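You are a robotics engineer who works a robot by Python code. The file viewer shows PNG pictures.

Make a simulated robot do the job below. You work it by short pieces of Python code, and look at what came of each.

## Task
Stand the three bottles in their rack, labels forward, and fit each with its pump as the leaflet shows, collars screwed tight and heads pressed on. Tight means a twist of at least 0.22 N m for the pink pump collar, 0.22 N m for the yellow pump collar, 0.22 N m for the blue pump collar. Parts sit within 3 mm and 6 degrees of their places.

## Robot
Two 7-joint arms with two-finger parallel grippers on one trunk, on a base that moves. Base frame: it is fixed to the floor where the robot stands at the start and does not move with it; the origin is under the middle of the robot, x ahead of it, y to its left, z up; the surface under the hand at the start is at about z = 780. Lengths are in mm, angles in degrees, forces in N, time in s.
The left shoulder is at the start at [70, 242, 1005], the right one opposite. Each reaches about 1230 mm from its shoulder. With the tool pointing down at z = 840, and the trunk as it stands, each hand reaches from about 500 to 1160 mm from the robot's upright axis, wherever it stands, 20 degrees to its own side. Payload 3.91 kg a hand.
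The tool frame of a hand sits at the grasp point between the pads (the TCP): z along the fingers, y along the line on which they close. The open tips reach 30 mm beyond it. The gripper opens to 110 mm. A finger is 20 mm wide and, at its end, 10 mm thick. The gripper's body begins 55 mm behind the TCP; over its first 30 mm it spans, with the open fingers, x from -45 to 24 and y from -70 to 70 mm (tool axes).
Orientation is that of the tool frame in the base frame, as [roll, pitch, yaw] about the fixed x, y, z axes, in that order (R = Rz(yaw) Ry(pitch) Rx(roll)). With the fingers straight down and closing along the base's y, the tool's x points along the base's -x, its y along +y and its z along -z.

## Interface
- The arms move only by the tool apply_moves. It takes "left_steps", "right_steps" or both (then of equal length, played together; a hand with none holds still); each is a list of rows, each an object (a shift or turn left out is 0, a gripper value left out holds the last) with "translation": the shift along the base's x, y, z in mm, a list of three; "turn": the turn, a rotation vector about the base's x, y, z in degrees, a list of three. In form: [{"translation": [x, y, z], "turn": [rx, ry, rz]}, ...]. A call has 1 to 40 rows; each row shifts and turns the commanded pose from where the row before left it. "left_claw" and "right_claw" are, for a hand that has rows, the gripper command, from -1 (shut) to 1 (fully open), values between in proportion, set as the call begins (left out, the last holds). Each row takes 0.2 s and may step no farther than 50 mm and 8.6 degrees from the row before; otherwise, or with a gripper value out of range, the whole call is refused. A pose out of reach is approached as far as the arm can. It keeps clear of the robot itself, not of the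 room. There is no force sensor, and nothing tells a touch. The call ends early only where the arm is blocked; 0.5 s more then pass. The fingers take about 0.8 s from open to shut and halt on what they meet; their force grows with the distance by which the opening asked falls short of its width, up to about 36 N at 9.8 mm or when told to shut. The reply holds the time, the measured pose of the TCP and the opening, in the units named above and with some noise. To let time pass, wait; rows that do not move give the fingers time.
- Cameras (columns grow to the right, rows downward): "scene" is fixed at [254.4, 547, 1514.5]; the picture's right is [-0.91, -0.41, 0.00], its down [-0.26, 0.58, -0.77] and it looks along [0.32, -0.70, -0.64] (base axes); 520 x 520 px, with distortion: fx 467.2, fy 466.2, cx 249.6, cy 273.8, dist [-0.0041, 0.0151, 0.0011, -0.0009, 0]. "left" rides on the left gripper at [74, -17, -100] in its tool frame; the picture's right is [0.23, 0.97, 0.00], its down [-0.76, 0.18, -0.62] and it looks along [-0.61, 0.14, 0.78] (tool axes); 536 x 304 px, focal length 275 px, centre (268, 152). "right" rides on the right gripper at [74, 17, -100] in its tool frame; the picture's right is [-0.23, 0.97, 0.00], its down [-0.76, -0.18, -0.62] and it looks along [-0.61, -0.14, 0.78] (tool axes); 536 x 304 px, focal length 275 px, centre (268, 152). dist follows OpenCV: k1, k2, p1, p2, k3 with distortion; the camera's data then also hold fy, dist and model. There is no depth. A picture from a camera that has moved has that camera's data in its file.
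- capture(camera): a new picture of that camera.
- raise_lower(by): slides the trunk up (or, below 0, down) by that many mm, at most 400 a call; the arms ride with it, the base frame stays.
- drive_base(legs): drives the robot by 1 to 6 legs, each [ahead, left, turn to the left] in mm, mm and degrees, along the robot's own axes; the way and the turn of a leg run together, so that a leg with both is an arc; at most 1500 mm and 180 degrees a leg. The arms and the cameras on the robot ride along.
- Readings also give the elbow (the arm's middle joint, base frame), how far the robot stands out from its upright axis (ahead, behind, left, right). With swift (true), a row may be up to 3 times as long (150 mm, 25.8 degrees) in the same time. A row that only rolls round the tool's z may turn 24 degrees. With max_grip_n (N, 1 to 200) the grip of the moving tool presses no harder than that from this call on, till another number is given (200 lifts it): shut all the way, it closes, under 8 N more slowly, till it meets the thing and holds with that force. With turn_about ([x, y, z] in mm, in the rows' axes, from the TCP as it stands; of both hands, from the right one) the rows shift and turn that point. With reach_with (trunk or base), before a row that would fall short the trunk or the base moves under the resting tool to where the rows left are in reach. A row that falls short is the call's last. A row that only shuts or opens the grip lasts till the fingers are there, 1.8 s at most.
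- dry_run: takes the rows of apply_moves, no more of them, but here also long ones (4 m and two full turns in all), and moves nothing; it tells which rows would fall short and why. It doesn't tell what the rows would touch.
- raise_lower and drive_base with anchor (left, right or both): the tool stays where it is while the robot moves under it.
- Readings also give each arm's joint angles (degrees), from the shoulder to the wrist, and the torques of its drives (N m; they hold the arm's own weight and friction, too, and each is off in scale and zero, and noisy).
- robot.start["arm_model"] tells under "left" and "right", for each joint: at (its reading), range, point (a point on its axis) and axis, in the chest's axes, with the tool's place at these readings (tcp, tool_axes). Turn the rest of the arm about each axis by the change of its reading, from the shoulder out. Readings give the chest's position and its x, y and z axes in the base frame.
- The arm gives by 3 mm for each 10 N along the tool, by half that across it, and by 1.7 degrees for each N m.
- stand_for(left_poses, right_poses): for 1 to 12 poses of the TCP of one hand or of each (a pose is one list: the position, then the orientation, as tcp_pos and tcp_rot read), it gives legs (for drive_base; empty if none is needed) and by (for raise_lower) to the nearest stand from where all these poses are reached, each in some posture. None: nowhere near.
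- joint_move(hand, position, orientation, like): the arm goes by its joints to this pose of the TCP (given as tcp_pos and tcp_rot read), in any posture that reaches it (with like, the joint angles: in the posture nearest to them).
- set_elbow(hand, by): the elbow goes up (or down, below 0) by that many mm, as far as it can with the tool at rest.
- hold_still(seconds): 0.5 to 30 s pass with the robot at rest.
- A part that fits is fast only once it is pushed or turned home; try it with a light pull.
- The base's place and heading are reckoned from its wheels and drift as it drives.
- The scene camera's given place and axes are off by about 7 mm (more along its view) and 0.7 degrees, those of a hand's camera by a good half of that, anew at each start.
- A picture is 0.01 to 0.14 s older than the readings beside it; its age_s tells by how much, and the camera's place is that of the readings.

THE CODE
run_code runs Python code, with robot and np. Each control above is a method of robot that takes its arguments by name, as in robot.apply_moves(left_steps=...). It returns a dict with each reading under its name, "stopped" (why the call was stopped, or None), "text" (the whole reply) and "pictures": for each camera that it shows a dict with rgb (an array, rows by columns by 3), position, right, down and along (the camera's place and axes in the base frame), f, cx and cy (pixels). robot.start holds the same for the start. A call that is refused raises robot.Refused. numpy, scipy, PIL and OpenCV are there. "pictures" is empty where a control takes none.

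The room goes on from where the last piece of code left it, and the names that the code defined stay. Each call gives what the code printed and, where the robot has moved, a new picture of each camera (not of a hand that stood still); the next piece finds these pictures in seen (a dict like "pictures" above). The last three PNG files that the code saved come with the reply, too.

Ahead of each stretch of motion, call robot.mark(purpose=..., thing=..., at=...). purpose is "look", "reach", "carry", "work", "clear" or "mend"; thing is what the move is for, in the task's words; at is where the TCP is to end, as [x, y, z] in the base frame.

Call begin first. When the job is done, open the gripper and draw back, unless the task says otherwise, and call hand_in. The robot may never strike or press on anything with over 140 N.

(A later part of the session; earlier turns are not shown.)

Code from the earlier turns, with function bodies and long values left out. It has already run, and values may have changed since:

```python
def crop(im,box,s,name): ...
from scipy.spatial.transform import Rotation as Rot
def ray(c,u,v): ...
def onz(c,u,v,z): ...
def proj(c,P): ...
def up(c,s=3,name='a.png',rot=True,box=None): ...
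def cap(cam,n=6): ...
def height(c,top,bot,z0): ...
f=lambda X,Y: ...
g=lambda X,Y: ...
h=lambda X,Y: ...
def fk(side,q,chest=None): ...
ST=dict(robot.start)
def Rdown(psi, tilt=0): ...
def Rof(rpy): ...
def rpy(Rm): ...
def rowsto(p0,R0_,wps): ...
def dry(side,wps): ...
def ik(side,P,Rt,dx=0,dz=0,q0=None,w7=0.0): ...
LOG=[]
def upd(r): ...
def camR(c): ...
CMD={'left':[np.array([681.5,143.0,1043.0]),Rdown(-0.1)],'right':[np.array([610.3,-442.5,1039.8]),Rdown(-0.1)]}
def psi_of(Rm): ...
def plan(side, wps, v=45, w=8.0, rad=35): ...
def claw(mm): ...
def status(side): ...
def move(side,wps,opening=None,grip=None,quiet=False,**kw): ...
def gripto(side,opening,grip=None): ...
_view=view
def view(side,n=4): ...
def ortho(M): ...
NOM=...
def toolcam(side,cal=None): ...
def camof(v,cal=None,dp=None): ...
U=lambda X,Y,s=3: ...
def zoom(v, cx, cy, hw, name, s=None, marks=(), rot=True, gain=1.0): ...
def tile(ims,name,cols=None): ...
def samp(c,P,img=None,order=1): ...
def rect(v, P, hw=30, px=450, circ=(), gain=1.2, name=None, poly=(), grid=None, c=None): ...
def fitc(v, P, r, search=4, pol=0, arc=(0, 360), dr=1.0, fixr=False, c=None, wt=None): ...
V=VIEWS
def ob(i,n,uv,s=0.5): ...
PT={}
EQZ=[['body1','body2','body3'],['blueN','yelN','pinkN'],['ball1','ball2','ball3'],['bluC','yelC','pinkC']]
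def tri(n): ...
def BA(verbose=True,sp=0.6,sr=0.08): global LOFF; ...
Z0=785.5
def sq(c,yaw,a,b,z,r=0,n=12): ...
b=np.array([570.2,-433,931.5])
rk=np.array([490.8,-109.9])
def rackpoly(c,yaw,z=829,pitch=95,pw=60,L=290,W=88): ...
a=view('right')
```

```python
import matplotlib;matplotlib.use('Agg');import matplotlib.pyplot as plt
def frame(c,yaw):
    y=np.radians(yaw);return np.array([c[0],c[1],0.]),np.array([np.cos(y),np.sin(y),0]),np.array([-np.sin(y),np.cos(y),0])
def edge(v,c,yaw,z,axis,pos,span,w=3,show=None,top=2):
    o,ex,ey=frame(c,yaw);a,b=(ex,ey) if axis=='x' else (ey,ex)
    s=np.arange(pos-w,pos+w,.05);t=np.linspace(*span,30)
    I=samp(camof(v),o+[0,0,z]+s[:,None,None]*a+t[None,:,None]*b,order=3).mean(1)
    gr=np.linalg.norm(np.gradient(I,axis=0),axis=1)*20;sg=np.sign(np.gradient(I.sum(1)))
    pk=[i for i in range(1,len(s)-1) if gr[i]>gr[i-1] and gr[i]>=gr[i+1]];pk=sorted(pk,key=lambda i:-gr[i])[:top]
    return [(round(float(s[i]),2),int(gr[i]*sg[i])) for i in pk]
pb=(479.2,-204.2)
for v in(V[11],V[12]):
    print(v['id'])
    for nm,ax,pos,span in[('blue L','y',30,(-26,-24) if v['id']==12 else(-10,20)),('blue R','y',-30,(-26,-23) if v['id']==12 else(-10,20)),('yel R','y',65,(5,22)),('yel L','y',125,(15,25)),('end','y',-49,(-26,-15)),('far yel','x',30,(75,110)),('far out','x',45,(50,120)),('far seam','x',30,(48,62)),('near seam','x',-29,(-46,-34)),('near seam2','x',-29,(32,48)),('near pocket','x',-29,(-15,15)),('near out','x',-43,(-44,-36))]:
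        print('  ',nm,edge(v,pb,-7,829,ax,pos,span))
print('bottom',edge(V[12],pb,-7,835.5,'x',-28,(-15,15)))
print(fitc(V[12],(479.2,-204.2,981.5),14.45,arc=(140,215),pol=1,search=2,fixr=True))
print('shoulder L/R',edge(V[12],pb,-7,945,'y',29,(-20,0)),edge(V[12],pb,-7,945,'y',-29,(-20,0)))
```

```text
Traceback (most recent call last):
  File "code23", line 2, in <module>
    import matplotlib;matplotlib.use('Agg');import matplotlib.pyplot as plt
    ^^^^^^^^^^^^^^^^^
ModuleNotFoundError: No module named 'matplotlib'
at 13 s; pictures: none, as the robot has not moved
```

```python
def frame(c,yaw):
    y=np.radians(yaw);return np.array([c[0],c[1],0.]),np.array([np.cos(y),np.sin(y),0]),np.array([-np.sin(y),np.cos(y),0])
def edge(v,c,yaw,z,axis,pos,span,w=3,show=None,top=2):
    o,ex,ey=frame(c,yaw);a,b=(ex,ey) if axis=='x' else (ey,ex)
    s=np.arange(pos-w,pos+w,.05);t=np.linspace(*span,30)
    I=samp(camof(v),o+[0,0,z]+s[:,None,None]*a+t[None,:,None]*b,order=3).mean(1)
    gr=np.linalg.norm(np.gradient(I,axis=0),axis=1)*20;sg=np.sign(np.gradient(I.sum(1)))
    pk=[i for i in range(1,len(s)-1) if gr[i]>gr[i-1] and gr[i]>=gr[i+1]];pk=sorted(pk,key=lambda i:-gr[i])[:top]
    return [(round(float(s[i]),2),int(gr[i]*sg[i])) for i in pk]
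pb=(479.2,-204.2)
for v in(V[11],V[12]):
    print(v['id'])
    for nm,ax,pos,span in[('blue L','y',30,(-26,-24) if v['id']==12 else(-10,20)),('blue R','y',-30,(-26,-23) if v['id']==12 else(-10,20)),('yel R','y',65,(5,22)),('yel L','y',125,(15,25)),('end','y',-49,(-26,-15)),('far yel','x',30,(75,110)),('far out','x',45,(50,120)),('far seam','x',30,(48,62)),('near seam','x',-29,(-46,-34)),('near seam2','x',-29,(32,48)),('near pocket','x',-29,(-15,15)),('near out','x',-43,(-44,-36))]:
        print('  ',nm,edge(v,pb,-7,829,ax,pos,span))
print('bottom',edge(V[12],pb,-7,835.5,'x',-28,(-15,15)))
print(fitc(V[12],(479.2,-204.2,981.5),14.45,arc=(140,215),pol=1,search=2,fixr=True))
print('shoulder L/R',edge(V[12],pb,-7,945,'y',29,(-20,0)),edge(V[12],pb,-7,945,'y',-29,(-20,0)))
```

```text
11
   blue L [(32.45, -119), (30.4, 70)]
   blue R [(-28.7, -73), (-31.45, 4)]
   yel R [(65.3, -97), (63.25, 5)]
   yel L [(124.6, 50), (126.5, -35)]
   end [(-49.8, 68), (-48.7, 67)]
   far yel [(30.7, 59), (32.35, -28)]
   far out [(45.7, -117), (47.75, 12)]
   far seam [(31.0, 77), (29.55, -73)]
   near seam [(-26.65, 180), (-27.3, 176)]
   near seam2 []
   near pocket []
   near out []
12
   blue L [(28.85, 109), (30.65, 102)]
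   blue R [(-30.05, -79), (-28.45, 37)]
   yel R [(65.7, -82), (67.3, 9)]
   yel L [(125.1, 85), (126.65, -34)]
   end [(-49.05, 176), (-47.5, -41)]
   far yel [(31.35, 54), (28.05, 10)]
   far out [(46.25, -89), (43.95, 3)]
   far seam [(30.2, -63), (31.7, 48)]
   near seam [(-29.55, -93), (-28.35, 84)]
   near seam2 [(-29.0, -115), (-27.8, 107)]
   near pocket [(-26.75, 182), (-28.6, -95)]
   near out [(-42.35, -22), (-43.5, 10)]
bottom [(-28.15, 187), (-29.9, -99)]
(array([ 478.6, -204.8,  981.5]), 14.45, 9.7)
shoulder L/R [(29.0, -127), (29.9, 23)] [(-31.05, 155), (-28.3, 18)]
at 13 s; pictures: none, as the robot has not moved
```

```python
def zerr(side): return ST[side+'_tcp_pos'][2]-CMD[side][0][2]
r=move('right',[((480.2,-203.8,937),-7,8),((480.2,-203.8,926),-7,8)],rad=2)
if zerr('right')<3.5:
    r=move('right',[((480.2,-203.8,902),-7,12)])
a=view('right')
up(a,3,'b.png')
```

```text
right t 13.6 cmd [ 480.2 -203.8  926. ] -7 err [0.4 1.2 1.9] [-0.19, 0.12, 0.2] open 57.4 q [92.8, 53.3, -77.2, 124.9, -80.3, 101.4, -100.6] tq [55.64, 0.74, 23.18, -0.29, -0.54, -0.33, 0.22]
right t 14.8 cmd [ 480.2 -203.8  902. ] -7 err [-1.2  1.2  1. ] [-0.38, 0.15, 0.1] open 57.4 q [91.1, 53.5, -78.1, 125.5, -82.5, 100.3, -100.4] tq [52.67, -0.71, 22.27, 0.35, -0.3, -1.16, 0.31]
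view 13 right cam in cmd frame [73.8, 18.44, -100.7] in read frame [72.6, 16.83, -99.69]
at 15 s; pictures: scene, right, b.png
```

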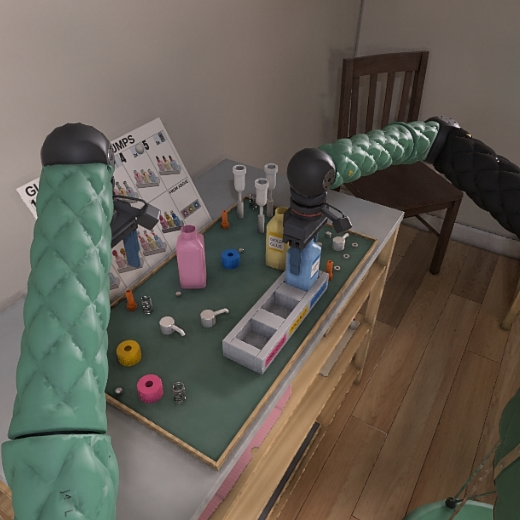

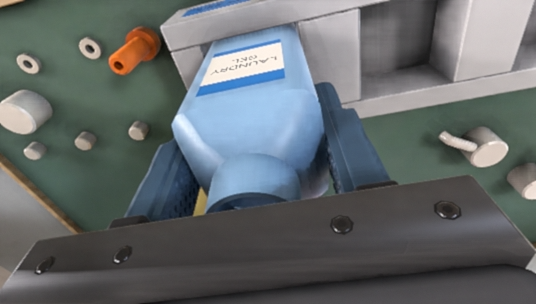

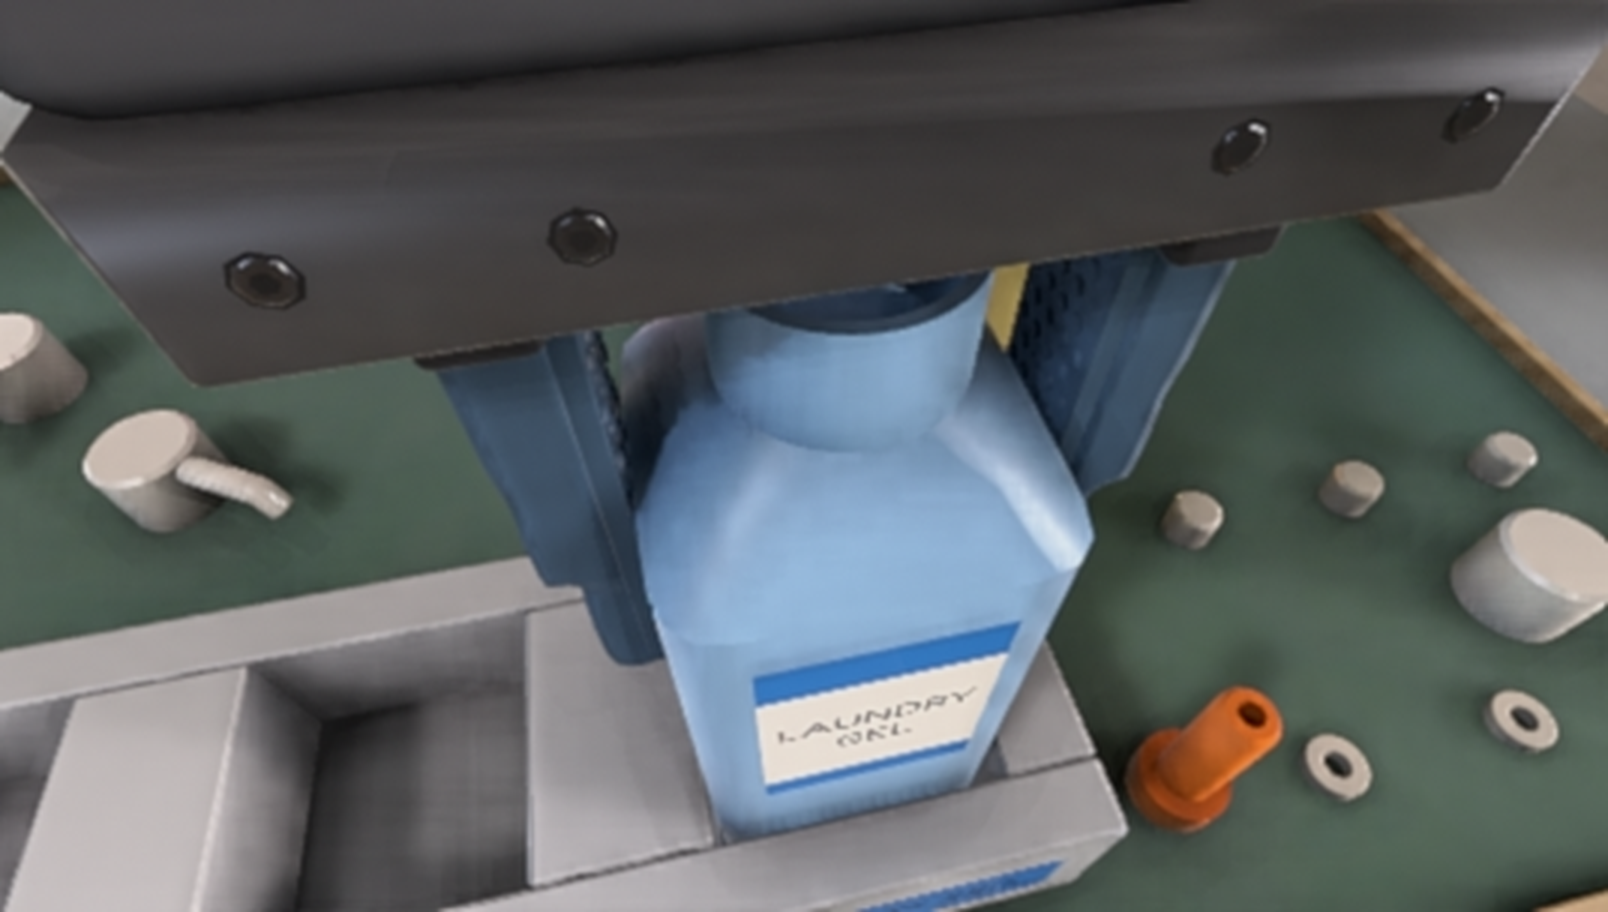

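```python
r=move('right',[((480.2,-203.8,897.5),-7,4)])
a=view('right')
for v in (V[13],V[14]):
    print([edge(v,pb,-7,829,ax,pos,span) for ax,pos,span in[('y',65,(5,22)),('y',125,(15,25)),('y',-49,(-26,-15)),('x',30,(75,110)),('x',-29,(40,56))]])
```

```text
right t 15.9 cmd [ 480.2 -203.8  897.5] -7 err [-1.   2.7  1.2] [-0.01, -0.1, -0.1] open 57.4 q [90.6, 53.8, -78.1, 125.8, -83.0, 99.7, -100.4] tq [54.43, 0.67, 22.97, 0.09, -0.21, -0.76, 0.06]
view 14 right cam in cmd frame [74.72, 16.92, -102.2] in read frame [73.25, 14.23, -101.13]
[[(64.4, -83), (63.4, -56)], [(123.7, 73), (125.2, -34)], [(-49.4, 195), (-48.05, -47)], [(31.35, 56), (28.5, 9)], [(-28.55, -146), (-27.4, 138)]]
[[(63.8, -91), (67.1, 5)], [(123.3, 90), (124.7, -36)], [(-49.5, 204), (-48.2, -53)], [(31.0, 56), (32.55, -25)], [(-28.5, -155), (-27.35, 147)]]
at 16 s; pictures: scene, right
```

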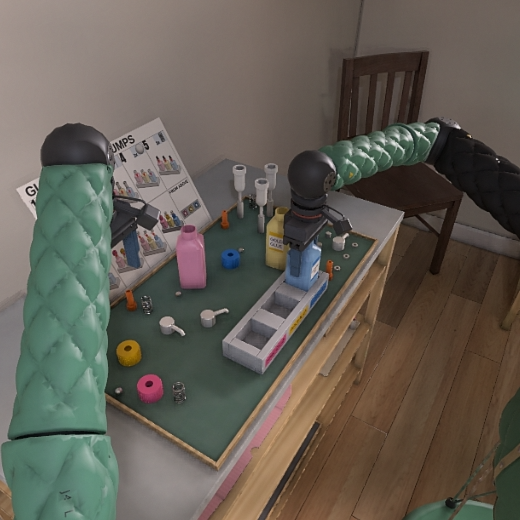

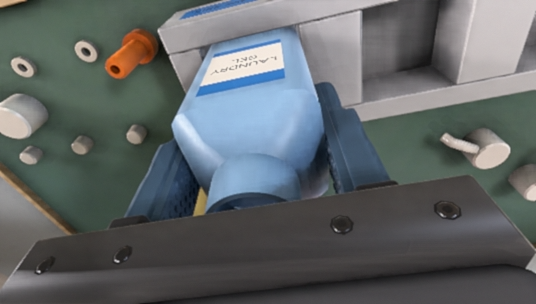

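```python
for v,top,bot in((V[12],U(320,729),U(375,769)),(V[13],U(246,670),U(320,720))):
    c=camof(v);print(height(c,bot,top,829))
print('mat from washers');
for n,d in {'w1':{11:(1006,893),12:(1269,807),13:(1338,766)},'w2':{11:(1177,852),12:(1437,766),13:(1523,719)}}.items():
    for i,p in d.items(): ob(i,n,U(*p))
    print(tri(n))
r=move('right',[((480.2,-204.0,893.5),-7,4)])
a=view('right')
print([edge(a,pb,-7,829,ax,pos,span) for ax,pos,span in[('y',65,(5,22)),('y',124,(15,25)),('y',-49,(-26,-15)),('x',30,(75,110)),('x',-29,(40,56))]])
```

```text
(array([524.3, -83.7, 829. ]), array([524.6, -84.1, 795.8]))
(array([524.1, -84.7, 829. ]), array([524.8, -85.7, 796.4]))
mat from washers
[ 430.3 -322.9  788.4]
[ 423.2 -377.4  787.7]
right t 16.7 cmd [ 480.2 -204.   893.5] -7 err [-0.5  2.9  5. ] [0.01, 0.1, 0.1] open 57.4 q [90.5, 53.8, -78.1, 125.7, -83.0, 99.7, -100.6] tq [46.96, 0.98, 17.78, 1.34, -0.6, -0.68, 0.25]
view 15 right cam in cmd frame [74.69, 16.72, -106.3] in read frame [74.0, 14.03, -101.17]
[[(62.9, -75), (66.15, 4)], [(122.2, -36), (123.35, 7)], [(-48.0, 207), (-46.75, -55)], [(28.6, 60), (30.15, -27)], [(-29.6, -158), (-28.55, 149)]]
at 17 s; pictures: scene
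```

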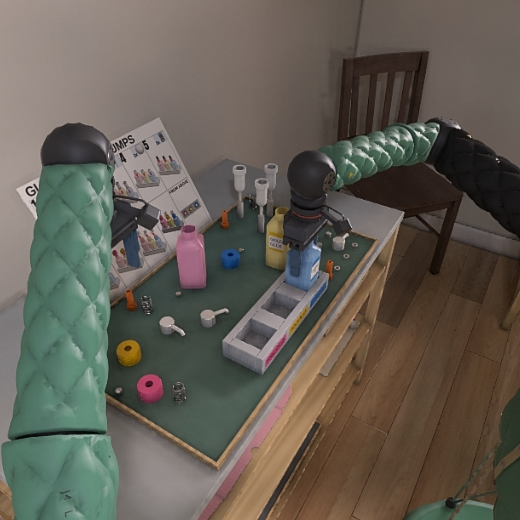

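```python
robot.mark(purpose='clear',thing='blue bottle',at=[480,-204,985])
def release(side,opening,dz=0,n=3,grip=None):
    rows=[{'translation':[0,0,dz],'turn':[0,0,0]}]+[{'translation':[0,0,0],'turn':[0,0,0]}]*(n-1)
    a={side+'_steps':rows,side+'_claw':claw(opening)}
    if grip: a['max_grip_n']=grip
    r=upd(robot.apply_moves(**a));CMD[side][0]=CMD[side][0]+[0,0,dz];status(side);return r
r=release('right',80,3,n=2)
robot.mark(purpose='reach',thing='yellow bottle',at=[566,-291,890])
r=move('right',[((480.2,-204,992),-7),((555,-268,1005),-88)],rad=20)
a=view('right')
b=np.array([565.8,-291.5,931.5])
print(fitc(a,b,14.45,pol=1))
tile([rect(a,b,60,700,circ=[(b[0],b[1],14.45)],poly=[sq(b,-91.2,58,58,897,6),sq(b,-91.2,58,58,Z0,6)])],'a.png');up(a,3,'b.png')
```

```text
right t 17.6 cmd [ 480.2 -204.   896.5] -7 err [-0.3  1.   2.1] [0.12, 0.19, 0.1] open 80.4 q [90.4, 53.9, -78.0, 125.7, -82.9, 99.7, -100.7] tq [53.83, 2.18, 21.2, 0.85, -0.44, -0.52, 0.22]
right t 20.6 cmd [ 555. -268. 1005.] -88 err [-1.4  1.1  2.8] [-0.01, 0.3, -0.2] open 80.4 q [99.9, 54.8, -79.2, 112.9, -77.3, 104.8, -31.6] tq [55.35, -3.18, 23.51, -0.45, -0.31, -0.52, 0.06]
view 16 right cam in cmd frame [74.27, 16.4, -102.5] in read frame [73.19, 16.99, -99.79]
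(array([ 565.1, -291. ,  931.5]), 14.23, 7.3)
at 21 s; pictures: scene, right, a.png, b.png
```

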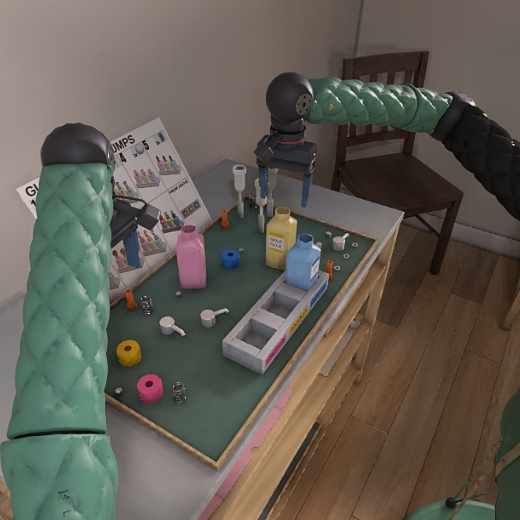

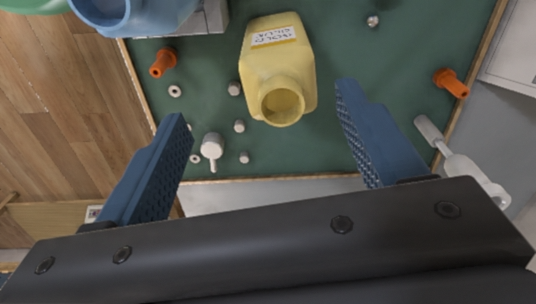

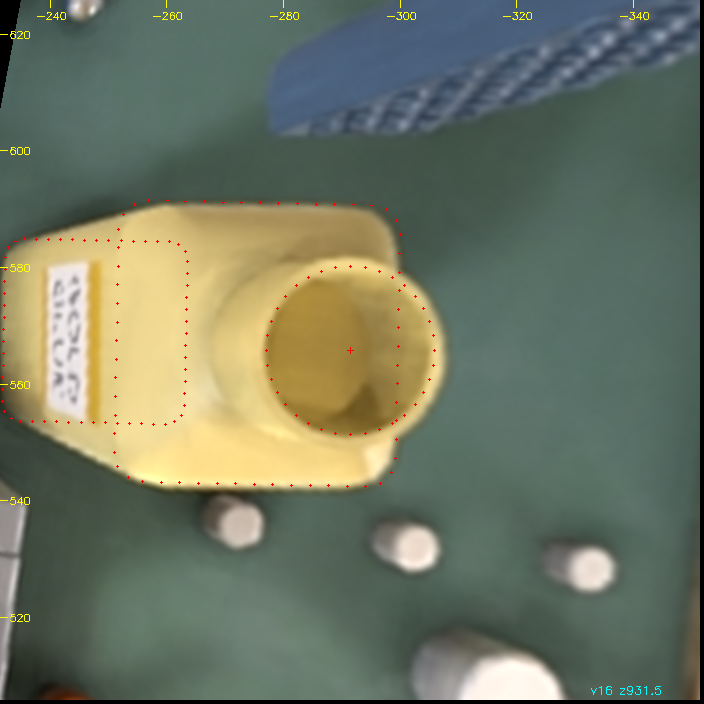

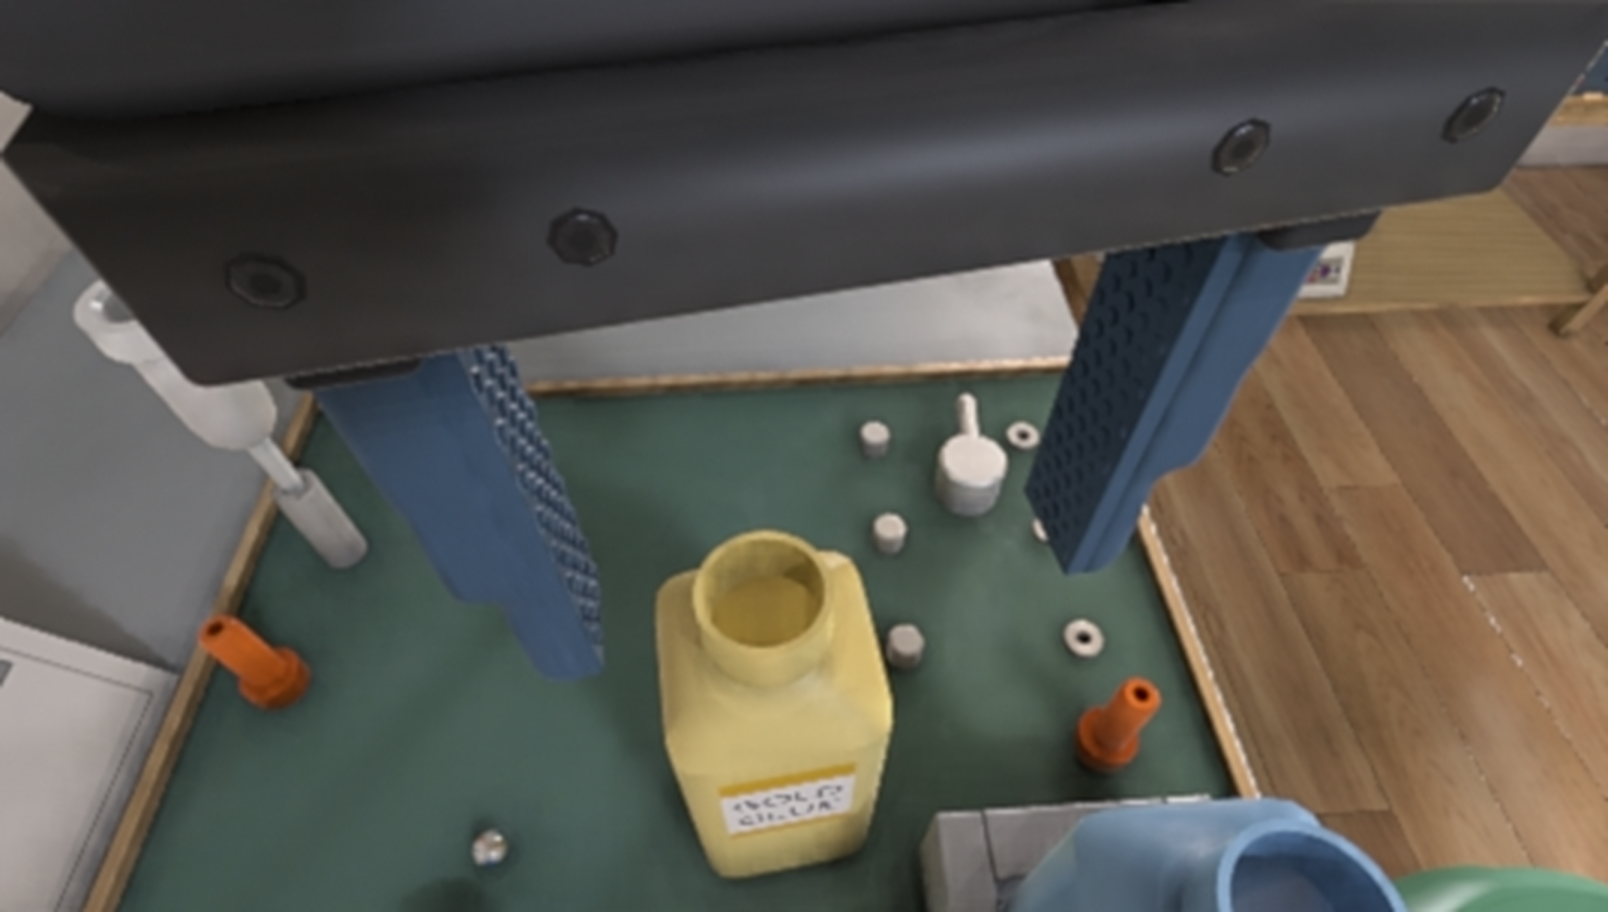

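```python
r=move('right',[((564.5,-289,975),-90.8),((565.3,-291.1,942),-90.8,25)])
a=view('right')
c=fitc(a,(565.2,-291.1,931.5),14.45,pol=1);print(c)
b=c[0]
tile([rect(a,b,50,600,circ=[(b[0],b[1],14.45)],poly=[sq(b,-90.8,58,58,897,6),sq(b,-90.8,58,58,Z0,6)])],'a.png')
if c[2]>5 and np.linalg.norm(b[:2]-[565.2,-291.1])<3:
    r=move('right',[((b[0],b[1],890),-90.8,25)])
    r=gripto('right',0,grip=28)
    a=view('right');up(a,2,'b.png')
```

```text
right t 21.7 cmd [ 565.3 -291.1  942. ] -90.8 err [-0.8  0.5  3. ] [-0.3, 0.2, 0.2] open 80.4 q [97.2, 57.3, -82.4, 113.4, -81.4, 100.9, -32.4] tq [55.6, -1.72, 24.98, 0.57, -0.41, -0.4, 0.3]
view 17 right cam in cmd frame [73.23, 15.98, -102.4] in read frame [72.16, 16.69, -99.84]
(array([ 564.2, -290.5,  931.5]), 14.22, 6.9)
right t 23.1 cmd [ 564.2 -290.5  890. ] -90.8 err [-0.4  2.   2.7] [-0.3, 0.2, 0.2] open 80.4 q [92.8, 58.1, -83.7, 115.1, -85.4, 97.2, -32.2] tq [55.55, 1.02, 24.32, 0.42, -0.34, -0.37, 0.1]
right t 24.6 cmd [ 564.2 -290.5  890. ] -90.8 err [-0.8  1.5  2.8] [0.2, -0.0, 0.2] open 57.4 q [92.7, 58.3, -83.6, 115.2, -85.4, 96.9, -32.3] tq [55.34, 0.94, 24.61, 1.21, -0.32, -0.31, 0.09]
view 18 right cam in cmd frame [73.62, 14.67, -103.6] in read frame [72.42, 15.75, -100.55]
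at 25 s; pictures: scene, right, a.png, b.png
```

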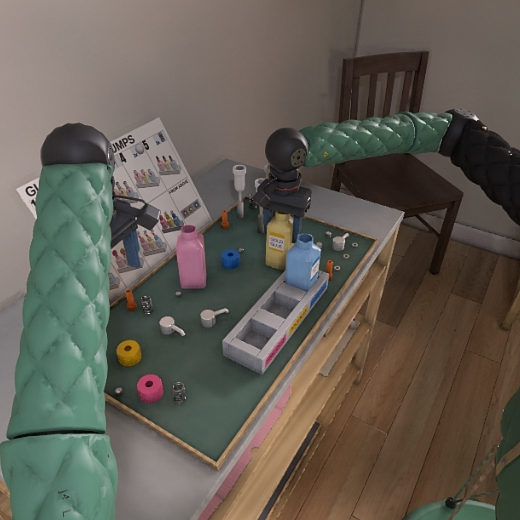

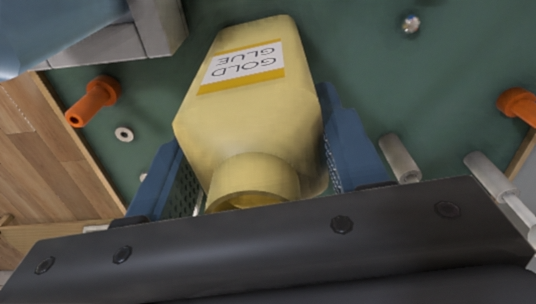

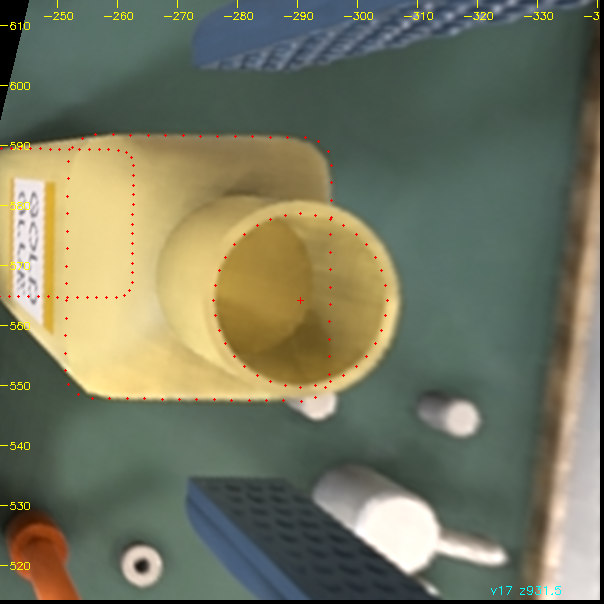

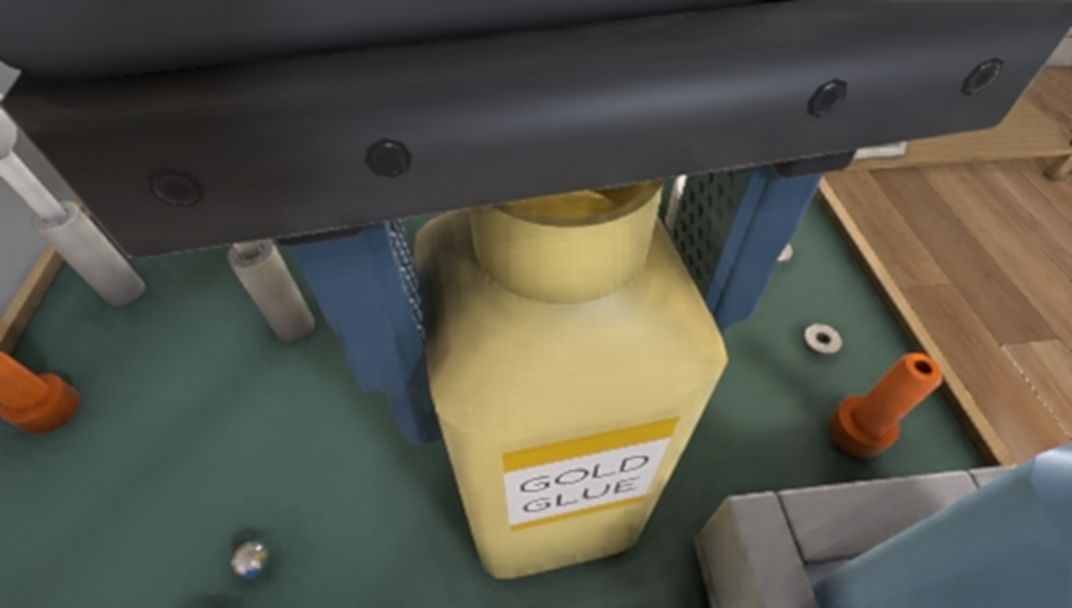

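```python
for l in LOG:
    print(l['t'],l['left_tcp_pos'],l['left_tcp_rot'],l['chest position'],l['trunk travel left (down, up)'],l['left_joint angles'][:4],(np.array(l['right_tcp_pos'])-l['cmd']['right'][0]) if 'cmd' in l else '')
A=np.array([l['left_tcp_pos'] for l in LOG]);print(A.mean(0),A.std(0))
print(np.mean([Rot.from_matrix(Rof(l['left_tcp_rot'])@Rdown(0).T).as_rotvec(degrees=True) for l in LOG],0).round(3).tolist())
print(np.mean([Rot.from_matrix(Rof(l['right_tcp_rot'])@l['cmd']['right'][1].T).as_rotvec(degrees=True) for l in LOG if 'cmd' in l],0).round(3).tolist())
```

```text
1.7 [681.3, 142.4, 1042.9] [180.0, 0.0, 179.8] [-122.7, -3.1, 1005.1] [-450.0, 490.0] [90.3, 33.5, -64.4, 92.3] 
3.8 [683.8, 142.9, 1042.1] [180.0, -0.1, 179.9] [-123.3, -1.2, 1006.2] [-450.0, 490.0] [90.2, 33.5, -64.5, 92.3] [0.5 1.8 1.1]
5.0 [683.8, 143.1, 1042.1] [180.0, -0.1, 179.9] [-120.4, -3.0, 1010.3] [-450.0, 490.0] [89.9, 33.6, -64.5, 92.5] [0.2 1.9 0.4]
6.3 [683.8, 143.1, 1042.1] [180.0, -0.1, 179.9] [-120.4, -3.2, 1010.3] [-455.0, 485.0] [89.9, 33.7, -64.5, 92.5] [-0.5  1.3  0.4]
7.6 [683.9, 142.9, 1042.0] [180.0, -0.1, 179.9] [-121.5, -2.5, 1013.0] [-455.0, 485.0] [89.7, 33.7, -64.6, 92.6] [-1.2  0.5  2.1]
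9.2 [683.9, 142.9, 1042.0] [180.0, -0.1, 179.9] [-121.5, -2.5, 1013.0] [-455.0, 485.0] [89.7, 33.7, -64.6, 92.6] [-1.6  1.5  1. ]
11.2 [683.1, 141.3, 1044.4] [179.9, -0.1, 179.8] [-121.2, -2.8, 1003.6] [-450.0, 490.0] [90.4, 33.4, -64.6, 92.1] [1.2 0.1 0.8]
12.6 [684.9, 143.3, 1042.9] [180.0, -0.1, 179.9] [-120.8, -1.0, 994.7] [-450.0, 490.0] [91.7, 33.5, -65.4, 91.7] [0.2 0.4 1. ]
13.6 [684.9, 142.9, 1043.0] [180.0, -0.1, 179.9] [-120.8, -1.0, 994.7] [-440.0, 500.0] [91.7, 33.5, -65.4, 91.7] [0.4 1.2 1.9]
14.8 [682.6, 141.7, 1042.4] [179.9, -0.1, 179.9] [-120.9, -1.3, 994.7] [-440.0, 500.0] [91.7, 33.5, -65.4, 91.7] [-1.2  1.2  1. ]
15.9 [682.7, 142.1, 1042.2] [180.0, -0.1, 179.9] [-120.9, -1.2, 994.7] [-440.0, 500.0] [91.7, 33.5, -65.4, 91.7] [-1.   2.7  1.2]
16.7 [682.4, 142.0, 1042.4] [180.0, -0.1, 179.9] [-121.3, -1.0, 994.9] [-440.0, 500.0] [91.7, 33.5, -65.4, 91.7] [-0.5  2.9  5. ]
17.6 [682.6, 142.0, 1042.5] [180.0, -0.1, 179.9] [-120.9, -1.0, 994.7] [-440.0, 500.0] [91.8, 33.5, -65.4, 91.7] 
20.6 [682.7, 142.0, 1042.3] [180.0, -0.1, 179.9] [-121.0, -1.9, 1001.7] [-448.0, 492.0] [91.1, 33.6, -65.4, 92.1] [-1.4  1.1  2.8]
21.7 [682.7, 141.9, 1042.4] [179.9, -0.1, 179.9] [-120.3, -2.6, 995.6] [-448.0, 492.0] [91.5, 33.5, -65.2, 91.8] [-0.8  0.5  3. ]
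23.1 [682.7, 142.1, 1042.3] [180.0, -0.1, 179.9] [-120.8, -1.2, 1004.1] [-450.0, 490.0] [90.9, 33.7, -65.4, 92.2] [-0.4  2.   2.7]
24.6 [682.7, 141.9, 1042.3] [180.0, -0.1, 179.9] [-120.9, -1.3, 1004.1] [-450.0, 490.0] [90.9, 33.7, -65.4, 92.2] [-0.8  1.5  2.8]
[ 683.2  142.4 1042.5] [0.9 0.6 0.6]
[0.018, 0.094, -0.112]
[-0.079, 0.115, 0.06]
at 25 s; pictures: none, as the robot has not moved
```

```python
MNT={'right':np.array([73.6,16.2,-99.8]),'left':np.array([73.6,-17.5,-100.2])}
ROFF={'right':np.array([-0.08,0.115,0.06]),'left':np.array([0.018,0.094,-0.012])}
def fuse(v,off,wc=0.4):
    P,Rm=v['cmd0'];side=v['side']
    Rc=ortho(camR(v))@NOM[side][1].T
    Pc=v['position']-Rc@MNT[side]
    Pf=wc*(P+off)+(1-wc)*(.6*v['tcp']+.4*Pc)
    rv=lambda A:Rot.from_matrix(A@Rm.T).as_rotvec(degrees=True)
    rf=wc*ROFF[side]+(1-wc)*(.5*rv(v['R'])+.5*rv(Rc))
    v['cmd']=(Pf,Rot.from_rotvec(rf,degrees=True).as_matrix()@Rm);v.pop('dp',None)
    return Pf-P,rf
for v in V[2:]:
    if v['side']=='scene': continue
    v['cmd0']=v['cmd'];i=v['id']
    off=np.array([1.5,-.6,-.5]) if v['side']=='left' else np.array([-.2,.6,.8]) if i<16 else np.array([-.8,1,2.7])
    d,rf=fuse(v,off,0 if i==15 else .4);print(i,d,rf.round(2).tolist())
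CMD['right'][0]=CMD['right'][0]+[-.8,1,2.7];CMD['left'][0]=CMD['left'][0]+[1.5,-.6,-.5]
def view(side,n=4,wc=.4):
    c=_view(side,n)
    if side!='scene':
        c['cmd0']=(CMD[side][0].copy(),CMD[side][1].copy());d,rf=fuse(c,np.zeros(3),wc)
        print('view',c['id'],side,'fused-cmd',d,rf.round(2).tolist())
    return c
def obc(i,n,P,r,s=.35,**kw):
    c=fitc(V[i],P,r,**kw);ob(i,n,proj(camof(V[i]),c[0])[0],s);print(i,n,c);return c
for n,d in {'w1':{16:(1083,637)},'w3':{11:(1338,810),16:(1023,435)},'pis3':{11:(870,878),12:(1181,772),13:(1251,713),16:(1141,693)},'pis2':{16:(215,629)},'ball3':{16:(490,847),10:(105,700)},'ball2':{11:(193,401)}}.items():
    for i,p in d.items(): ob(i,n,U(*p))
ob(18,'ball3',U(250,559,2));ob(18,'w1',U(823,339,2));ob(18,'pis3',U(923,366,2));ob(8,'ball3',(464.6,45.0))
ob(5,'pis3',g(921,856),.4);ob(5,'w1',g(977,904),.4);ob(5,'w2',g(1051,807),.4);ob(5,'w3',g(1120,717),.4)
for i in(16,17): obc(i,'yelN',(565,-291,931.5),14.4,pol=1)
obc(6,'yelN',(565,-291,931.5),14.4,pol=1,arc=(-120,40))
obc(6,'blueN2',(569.5,-434,931.5),14.4,pol=1,arc=(60,240),fixr=True);obc(8,'blueN2',(569.5,-433,931.5),14.4,pol=1);ob(5,'blueN2',(302.8,182.0),.5)
EQZ[1].append('blueN2');EQZ+=[['w1','w2','w3'],['pis1','pis2','pis3']]
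PT['blueN2']=np.array([569.5,-433,931.5])
BA(2)
```

```text
2 [-0.7  0.3  0.4] [0.03, 0.05, -0.01]
3 [ 0.6 -0.7  0.1] [0.04, 0.05, -0.06]
4 [0.2 1.4 0.9] [-0.06, 0.0, -0.04]
6 [0.3 1.5 0.4] [-0.03, 0.03, 0.15]
8 [-0.7  0.5  0.5] [-0.02, 0.15, 0.05]
10 [-0.9  1.1  0.9] [-0.0, 0.24, 0.01]
11 [0.5 0.1 0.7] [-0.08, 0.13, 0.08]
12 [0.  0.2 0.8] [-0.13, 0.13, 0.13]
13 [-0.5  1.1  0.9] [-0.24, 0.13, 0.04]
14 [-0.7  1.4  1.3] [-0.04, 0.02, -0.05]
15 [-0.8  2.   5.5] [0.04, 0.11, 0.03]
16 [-1.   1.   2.7] [-0.0, 0.2, -0.13]
17 [-0.7  0.4  2.8] [-0.16, 0.15, 0.14]
18 [-0.9  1.   2.9] [0.1, 0.04, 0.13]
16 yelN (array([ 563.7, -291.5,  931.5]), 14.46, 7.3)
17 yelN (array([ 562.9, -292. ,  931.5]), 14.62, 6.8)
6 yelN (array([ 566. , -290.7,  931.5]), 14.66, 6.7)
6 blueN2 (array([ 570.2, -434.1,  931.5]), 14.4, 8.8)
8 blueN2 (array([ 569.8, -432.3,  931.5]), 14.49, 7.8)
cost 21.5 n 269 fw 9.18 left off [-0.35, -0.07, -0.11, 0.01, 0.01, -0.02]
right [-2.58, 3.65, 2.73, -0.2, 0.17, -0.37]
left [0.37, 0.43, 0.11, 0.07, 0.11, 0.07]
scene [0.12, -1.55, -11.74, 0.43, 0.33, 0.93]
{'ball1': [683.5, 186.5, 792.6], 'ball2': [723.0, -81.1, 792.6], 'ball3': [667.6, -286.4, 792.6], 'bluC': [670.7, -235.3, 812.2], 'blueN': [546.7, -385.2, 933.6], 'blueN2': [568.5, -431.2, 933.6], 'body1': [738.8, -428.0, 935.3], 'body2': [659.0, -387.8, 935.3], 'body3': [668.6, -468.8, 935.3], 'fr1': [859.4, 184.7, 789.9], 'pinkN': [717.2, -138.8, 933.6], 'pis2': [754.3, -366.7, 835.8], 'pis3': [440.1, -281.5, 836.0], 'w1': [430.0, -323.6, 789.7], 'w2': [423.0, -377.9, 789.7], 'w3': [416.2, -432.5, 789.7], 'yelC': [715.7, 110.2, 812.2], 'yelN': [564.2, -290.4, 933.6]}
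5 {'body1': [0.3, 0.2], 'body2': [0.1, -0.0], 'body3': [0.0, -0.0], 'blueN': [-0.1, -0.3], 'yelN': [0.2, 0.1], 'pinkN': [0.0, 0.0], 'bluC': [0.1, 0.0], 'ball3': [-0.3, -0.1], 'ball2': [0.1, 0.2], 'ball1': [0.1, -0.0], 'yelC': [-0.0, 0.1], 'pis2': [-0.0, -0.2], 'fr1': [-0.1, 0.3], 'pis3': [-0.3, -0.3], 'w1': [-0.0, -0.1], 'w2': [-0.0, 0.2], 'w3': [-0.0, 0.2], 'blueN2': [-0.0, 0.1]} 
0 {'body1': [-0.1, 0.2], 'pis2': [0.2, -0.3]} [-1.42, 0.81, 0.32, 0.04, 0.05, 0.13]
2 {'body1': [0.2, -0.1], 'body2': [0.0, 0.0], 'body3': [0.0, -0.0], 'pis2': [-0.2, 0.1], 'bluC': [-0.1, -0.1], 'ball3': [-0.5, -0.0]} [0.03, -0.52, -0.34, -0.07, 0.01, -0.01]
4 {'blueN': [-0.0, -0.1], 'bluC': [0.2, 0.1], 'ball3': [-0.2, 0.2]} [0.06, -0.1, 0.06, -0.0, -0.02, -0.02]
1 {'fr1': [-0.0, -0.1]} [-2.5, -1.44, -0.25, -0.01, 0.04, -0.02]
3 {'fr1': [-0.0, 0.1], 'yelC': [-0.1, -0.0], 'ball1': [0.0, 0.0], 'ball2': [0.1, -0.1]} [-0.39, -0.04, -0.11, 0.02, 0.01, -0.03]
11 {'w1': [-0.1, -0.6], 'w2': [0.1, 0.1], 'w3': [-0.0, 0.0], 'pis3': [-0.3, 0.1], 'ball2': [0.0, 0.5]} [-0.52, -0.52, 0.33, 0.0, -0.0, -0.03]
12 {'w1': [-0.1, -0.0], 'w2': [0.3, 0.0], 'pis3': [-0.2, 0.0]} [0.04, -0.2, 0.01, 0.0, -0.01, 0.01]
13 {'w1': [0.2, 0.5], 'w2': [-0.3, -0.1], 'pis3': [-0.1, -0.1]} [-0.0, -0.5, 0.43, -0.04, -0.0, 0.0]
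16 {'w1': [-0.1, -0.2], 'w3': [0.0, -0.0], 'pis3': [0.1, -0.3], 'pis2': [0.1, 0.1], 'ball3': [-0.1, -0.2], 'yelN': [0.0, 0.2]} [0.41, 0.24, 0.07, 0.04, -0.04, -0.01]
10 {'ball3': [-0.0, -0.2]} [-0.37, 0.13, -0.22, -0.01, 0.02, 0.02]
18 {'ball3': [-0.0, 0.0], 'w1': [0.1, 0.2], 'pis3': [0.0, -0.4]} [0.19, 0.28, -0.38, -0.0, -0.02, -0.01]
8 {'ball3': [0.4, 0.1], 'blueN2': [-0.1, -0.0]} [-0.09, 0.34, 0.27, 0.04, -0.02, 0.01]
17 {'yelN': [0.1, -0.0]} [0.73, 0.02, -0.15, 0.0, -0.0, -0.0]
6 {'yelN': [0.0, -0.1], 'blueN2': [0.1, 0.0]} [-0.23, 0.94, -0.06, -0.0, 0.0, 0.02]
('right', 110) [[0.2, 0.0], [0.6, 0.0], [-0.4, -0.1], [-0.3, -0.3]] 
('right', 82.1) [[-0.0, 0.0], [0.2, 0.4], [0.2, 0.4], [-0.3, 0.5]] 
('left', 110.2) [[-0.4, 0.5], [0.4, -0.2], [0.0, -0.1], [-0.1, -0.1]]
at 25 s; pictures: none, as the robot has not moved
```

```python
Z0=787.3;ZR=830.5
for v in V[11:14]:
    print([edge(v,pb,-7,ZR,ax,pos,span,top=1) for ax,pos,span in[('y',65,(5,22)),('y',124,(15,25)),('y',-49,(-26,-15)),('x',30,(75,110)),('x',-29,(40,56)),('x',45,(70,110))]])
robot.mark(purpose='carry',thing='yellow bottle',at=[491,-110,900])
p=CMD['right'][0]
r=move('right',[((p[0]+1,p[1]+2,945),-90.8,35),((575,-150,965),-35),((498,-110,957),-7),((491.0,-109.8,942),-7,20)],rad=30)
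a=view('right');up(a,3,'b.png')
def inhand_bottle(a,zb,zt):
    P=a['cmd'][0];ps=psi_of(a['cmd'][1])
    print('TCP',P,round(ps,2),'bottom near edge',edge(a,P,ps,P[2]-zb,'x',-28,(-15,15)),'neck',fitc(a,(P[0],P[1],P[2]+zt),14.45,arc=(ps+147,ps+222),pol=1,search=2,fixr=True)[0]-P)
    return P,ps
inhand_bottle(V[12],103.5,42.8)
P,ps=inhand_bottle(a,105.4,40.9)
print([edge(a,P,-7,ZR,ax,pos,span) for ax,pos,span in[('y',65,(5,22)),('y',124,(15,25)),('y',30,(-26,-24)),('y',-30,(-26,-23)),('x',30,(75,110)),('x',30,(50,62)),('x',-29,(34,48)),('x',-29,(-55,-36))]])
```

```text
[[(64.25, -98)], [(123.25, 51)], [(-50.5, 67)], [(30.35, 59)], [], [(45.3, -118)]]
[[(65.3, -83)], [(124.4, 87)], [(-49.25, 176)], [(30.75, 55)], [(-28.05, 200)], [(45.65, -100)]]
[[(64.45, -84)], [(123.4, 76)], [(-49.35, 192)], [(30.3, 56)], [(-29.4, -147)], [(45.05, -98)]]
right t 27.8 cmd [ 491.  -109.8  942. ] -7 err [-1.   0.5  0.4] [0.24, 0.27, -0.0] open 57.4 q [93.6, 42.9, -78.4, 121.9, -80.6, 100.2, -93.1] tq [59.39, 0.92, 22.7, -0.18, -0.25, -0.46, 0.11]
view 19 right fused-cmd [-0.9  0.2  0.2] [0.11, 0.2, 0.01]
TCP [ 479.2 -204.   940.8] -6.87 bottom near edge [(-28.4, 188), (-30.15, -99)] neck [-1.8  0.1 42.8]
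TCP [ 490.1 -109.6  942.2] -6.99 bottom near edge [(-28.55, 172), (-29.75, -95)] neck [-0.8 -0.8 40.9]
[[(64.8, -103), (66.45, 11)], [(123.75, 98), (125.2, -37)], [(28.1, 115), (30.05, 92)], [(-30.45, -76), (-28.2, 49)], [(31.7, 54), (28.6, 9)], [(30.65, -60), (32.2, 48)], [(-28.2, -109), (-29.6, 96)], [(-27.35, 93), (-28.55, -92)]]
at 28 s; pictures: scene, right, b.png
```

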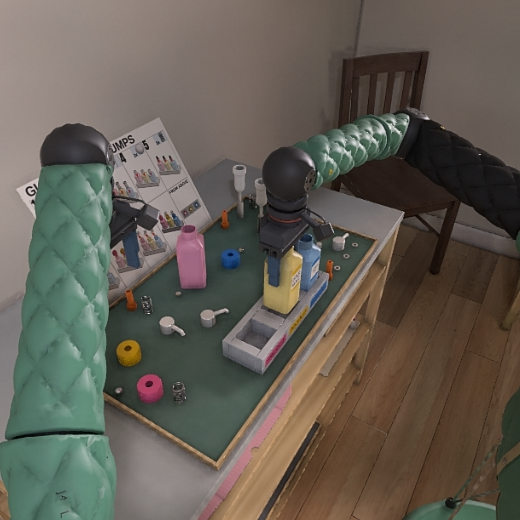

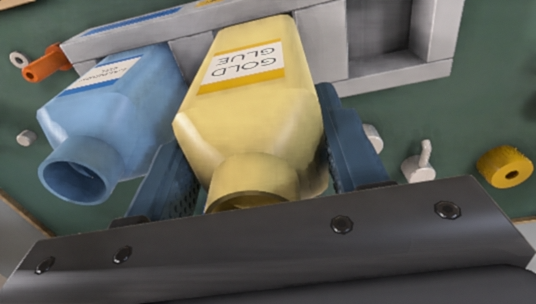

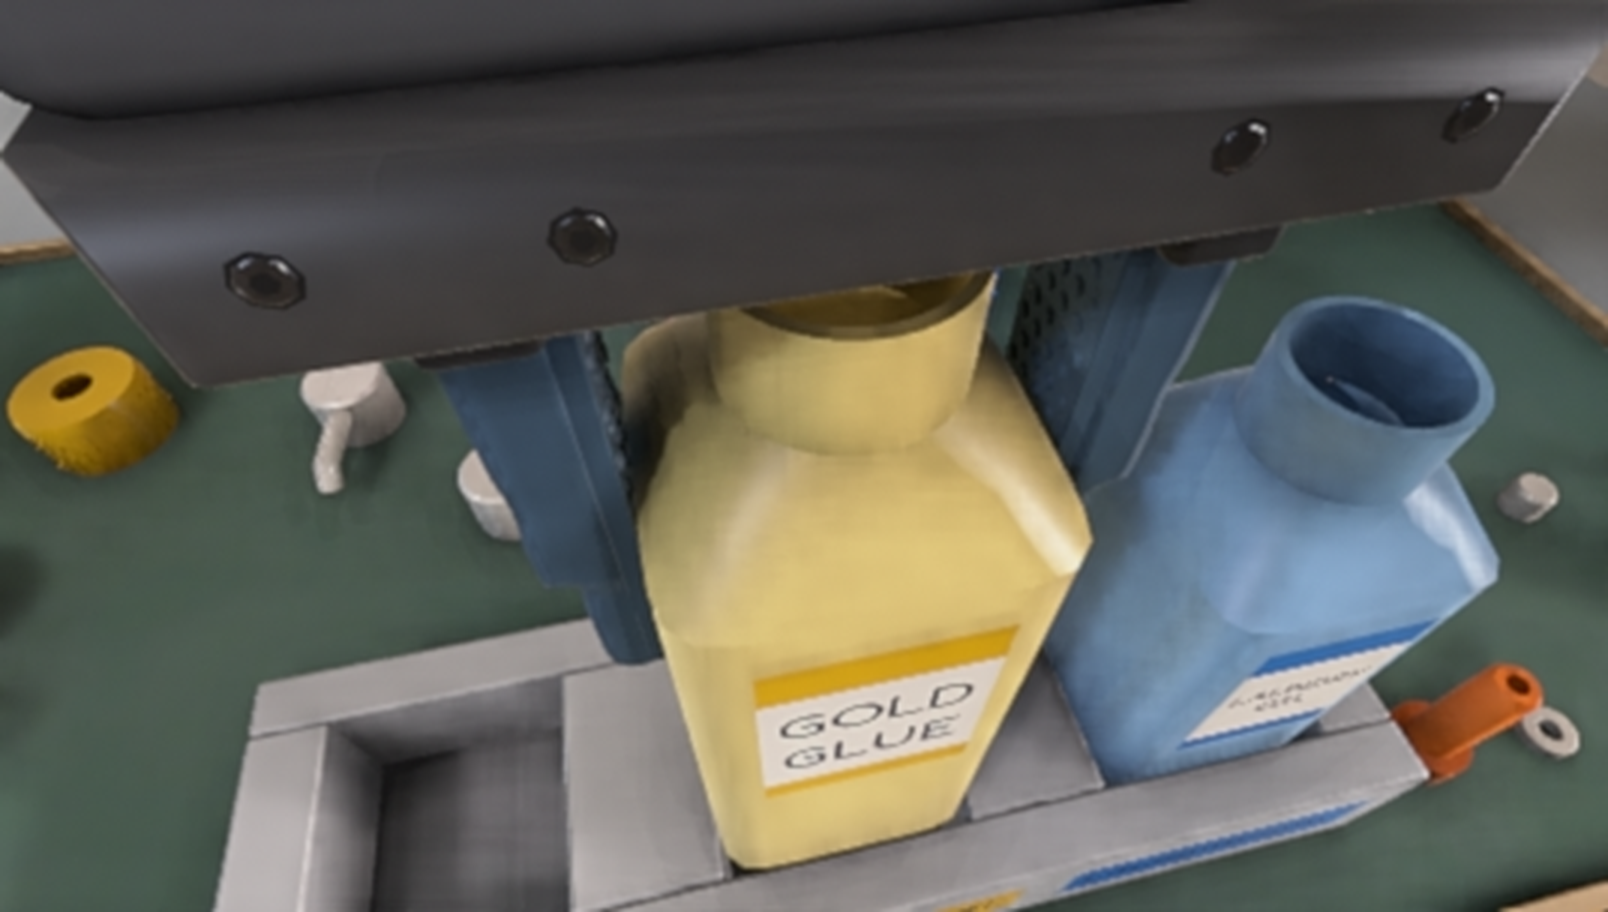

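```python
x,y=492.7,-110.4
r=move('right',[((x,y,939),-7,8),((x,y,927),-7,8)],rad=2)
if zerr('right')<2.5:
    r=move('right',[((x,y,905),-7,14),((x,y,898.5),-7,5)],rad=2)
a=view('right');up(a,2,'b.png')
```

```text
right t 29.5 cmd [ 492.7 -110.4  927. ] -7 err [-0.4 -0.6 -1.9] [0.33, 0.26, -0.1] open 57.4 q [92.4, 43.2, -79.0, 122.0, -82.1, 99.4, -93.4] tq [60.99, 1.07, 22.98, -0.18, -0.4, -0.01, -0.1]
right t 30.6 cmd [ 492.7 -110.4  898.5] -7 err [-0.1  0.8  2.5] [-0.0, 0.0, -0.0] open 57.4 q [90.5, 43.3, -80.1, 122.6, -84.7, 98.4, -93.4] tq [55.78, 2.26, 20.45, 0.6, -0.42, 0.06, 0.3]
view 20 right fused-cmd [-0.4  0.4  1.3] [-0.03, 0.03, 0.03]
at 31 s; pictures: scene, right, b.png
```

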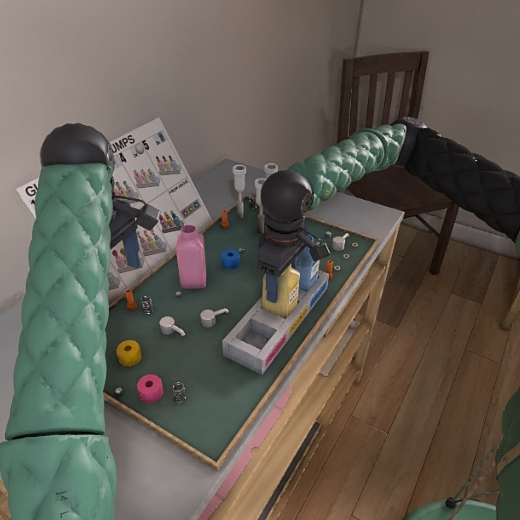

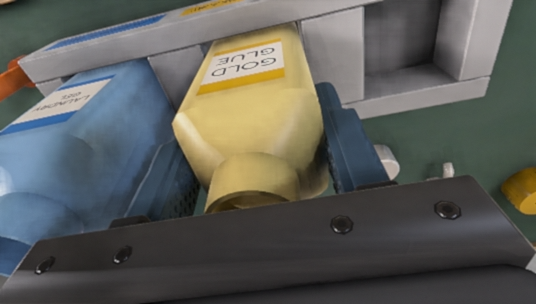

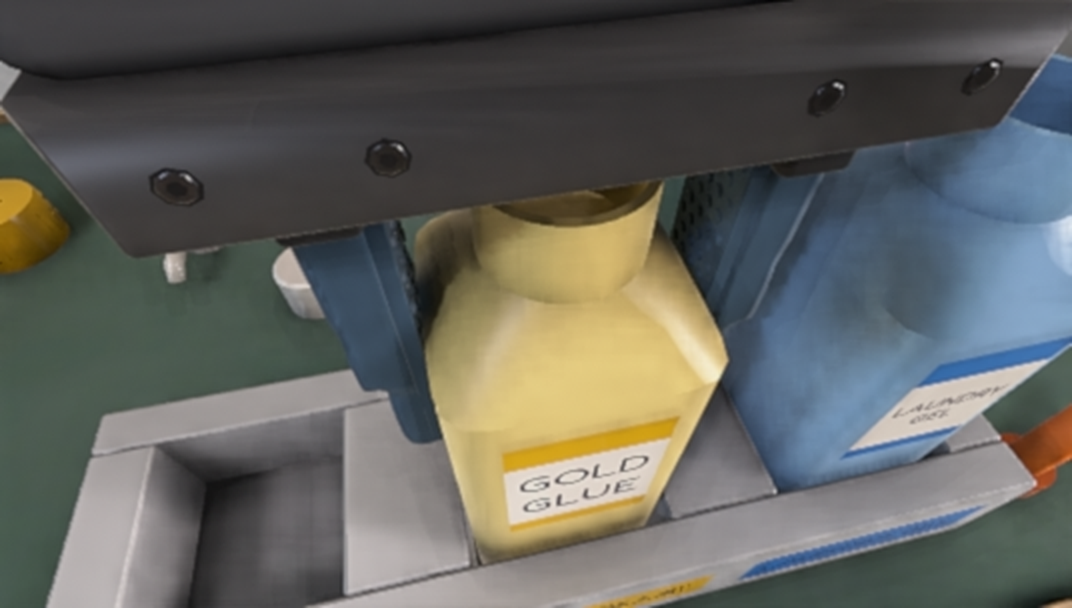

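```python
robot.mark(purpose='clear',thing='yellow bottle',at=[493,-110,995])
r=release('right',74,2,n=2)
r=move('right',[((492.7,-110.4,998),-7),((636,-385,1003),-7)],rad=25)
a=view('right');up(a,2,'a.png')
robot.mark(purpose='reach',thing='pink bottle',at=[717,-139,892])
r=move('left',[((692,-135,1008),25.4)],opening=82)
b=view('left');up(b,2,'b.png')
c=fitc(b,PT['pinkN'],14.45,pol=1);print(c)
q=c[0]
tile([rect(b,q,60,700,circ=[(q[0],q[1],14.45)],poly=[sq(q,25.4,58,58,899,6),sq(q,25.4,58,58,Z0,6)])],'c.png')
```

```text
right t 31.3 cmd [ 492.7 -110.4  900.5] -7 err [0.1 0.4 0.6] [0.01, 0.1, -0.0] open 74.1 q [90.6, 43.3, -80.0, 122.5, -84.5, 98.4, -93.4] tq [59.81, 1.45, 23.45, 0.59, -0.32, -0.46, 0.21]
right t 33.9 cmd [ 636. -385. 1003.] -7 err [ 0.1 -2.  -3.5] [0.11, 0.09, -0.0] open 74.1 q [97.4, 58.3, -79.6, 100.2, -83.4, 105.4, -130.0] tq [58.82, -1.71, 23.93, 0.47, -0.46, -0.43, 0.33]
view 21 right fused-cmd [-0.1 -1.3 -2.1] [0.03, 0.11, 0.0]
left t 36.6 cmd [ 692. -135. 1008.] 25.4 err [-3.7  2.5  2.7] [0.05, 0.13, -0.1] open 82.0 q [101.4, 11.8, -83.7, 78.9, 99.1, -100.1, 93.9] tq [60.72, 2.99, 10.72, -2.3, 0.36, 0.05, -0.39]
view 22 left fused-cmd [-2.   1.5  1.2] [-0.02, 0.14, -0.08]
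(array([ 718.9, -139.2,  933.6]), 14.27, 4.5)
at 37 s; pictures: scene, right, left, a.png, b.png, c.png
```

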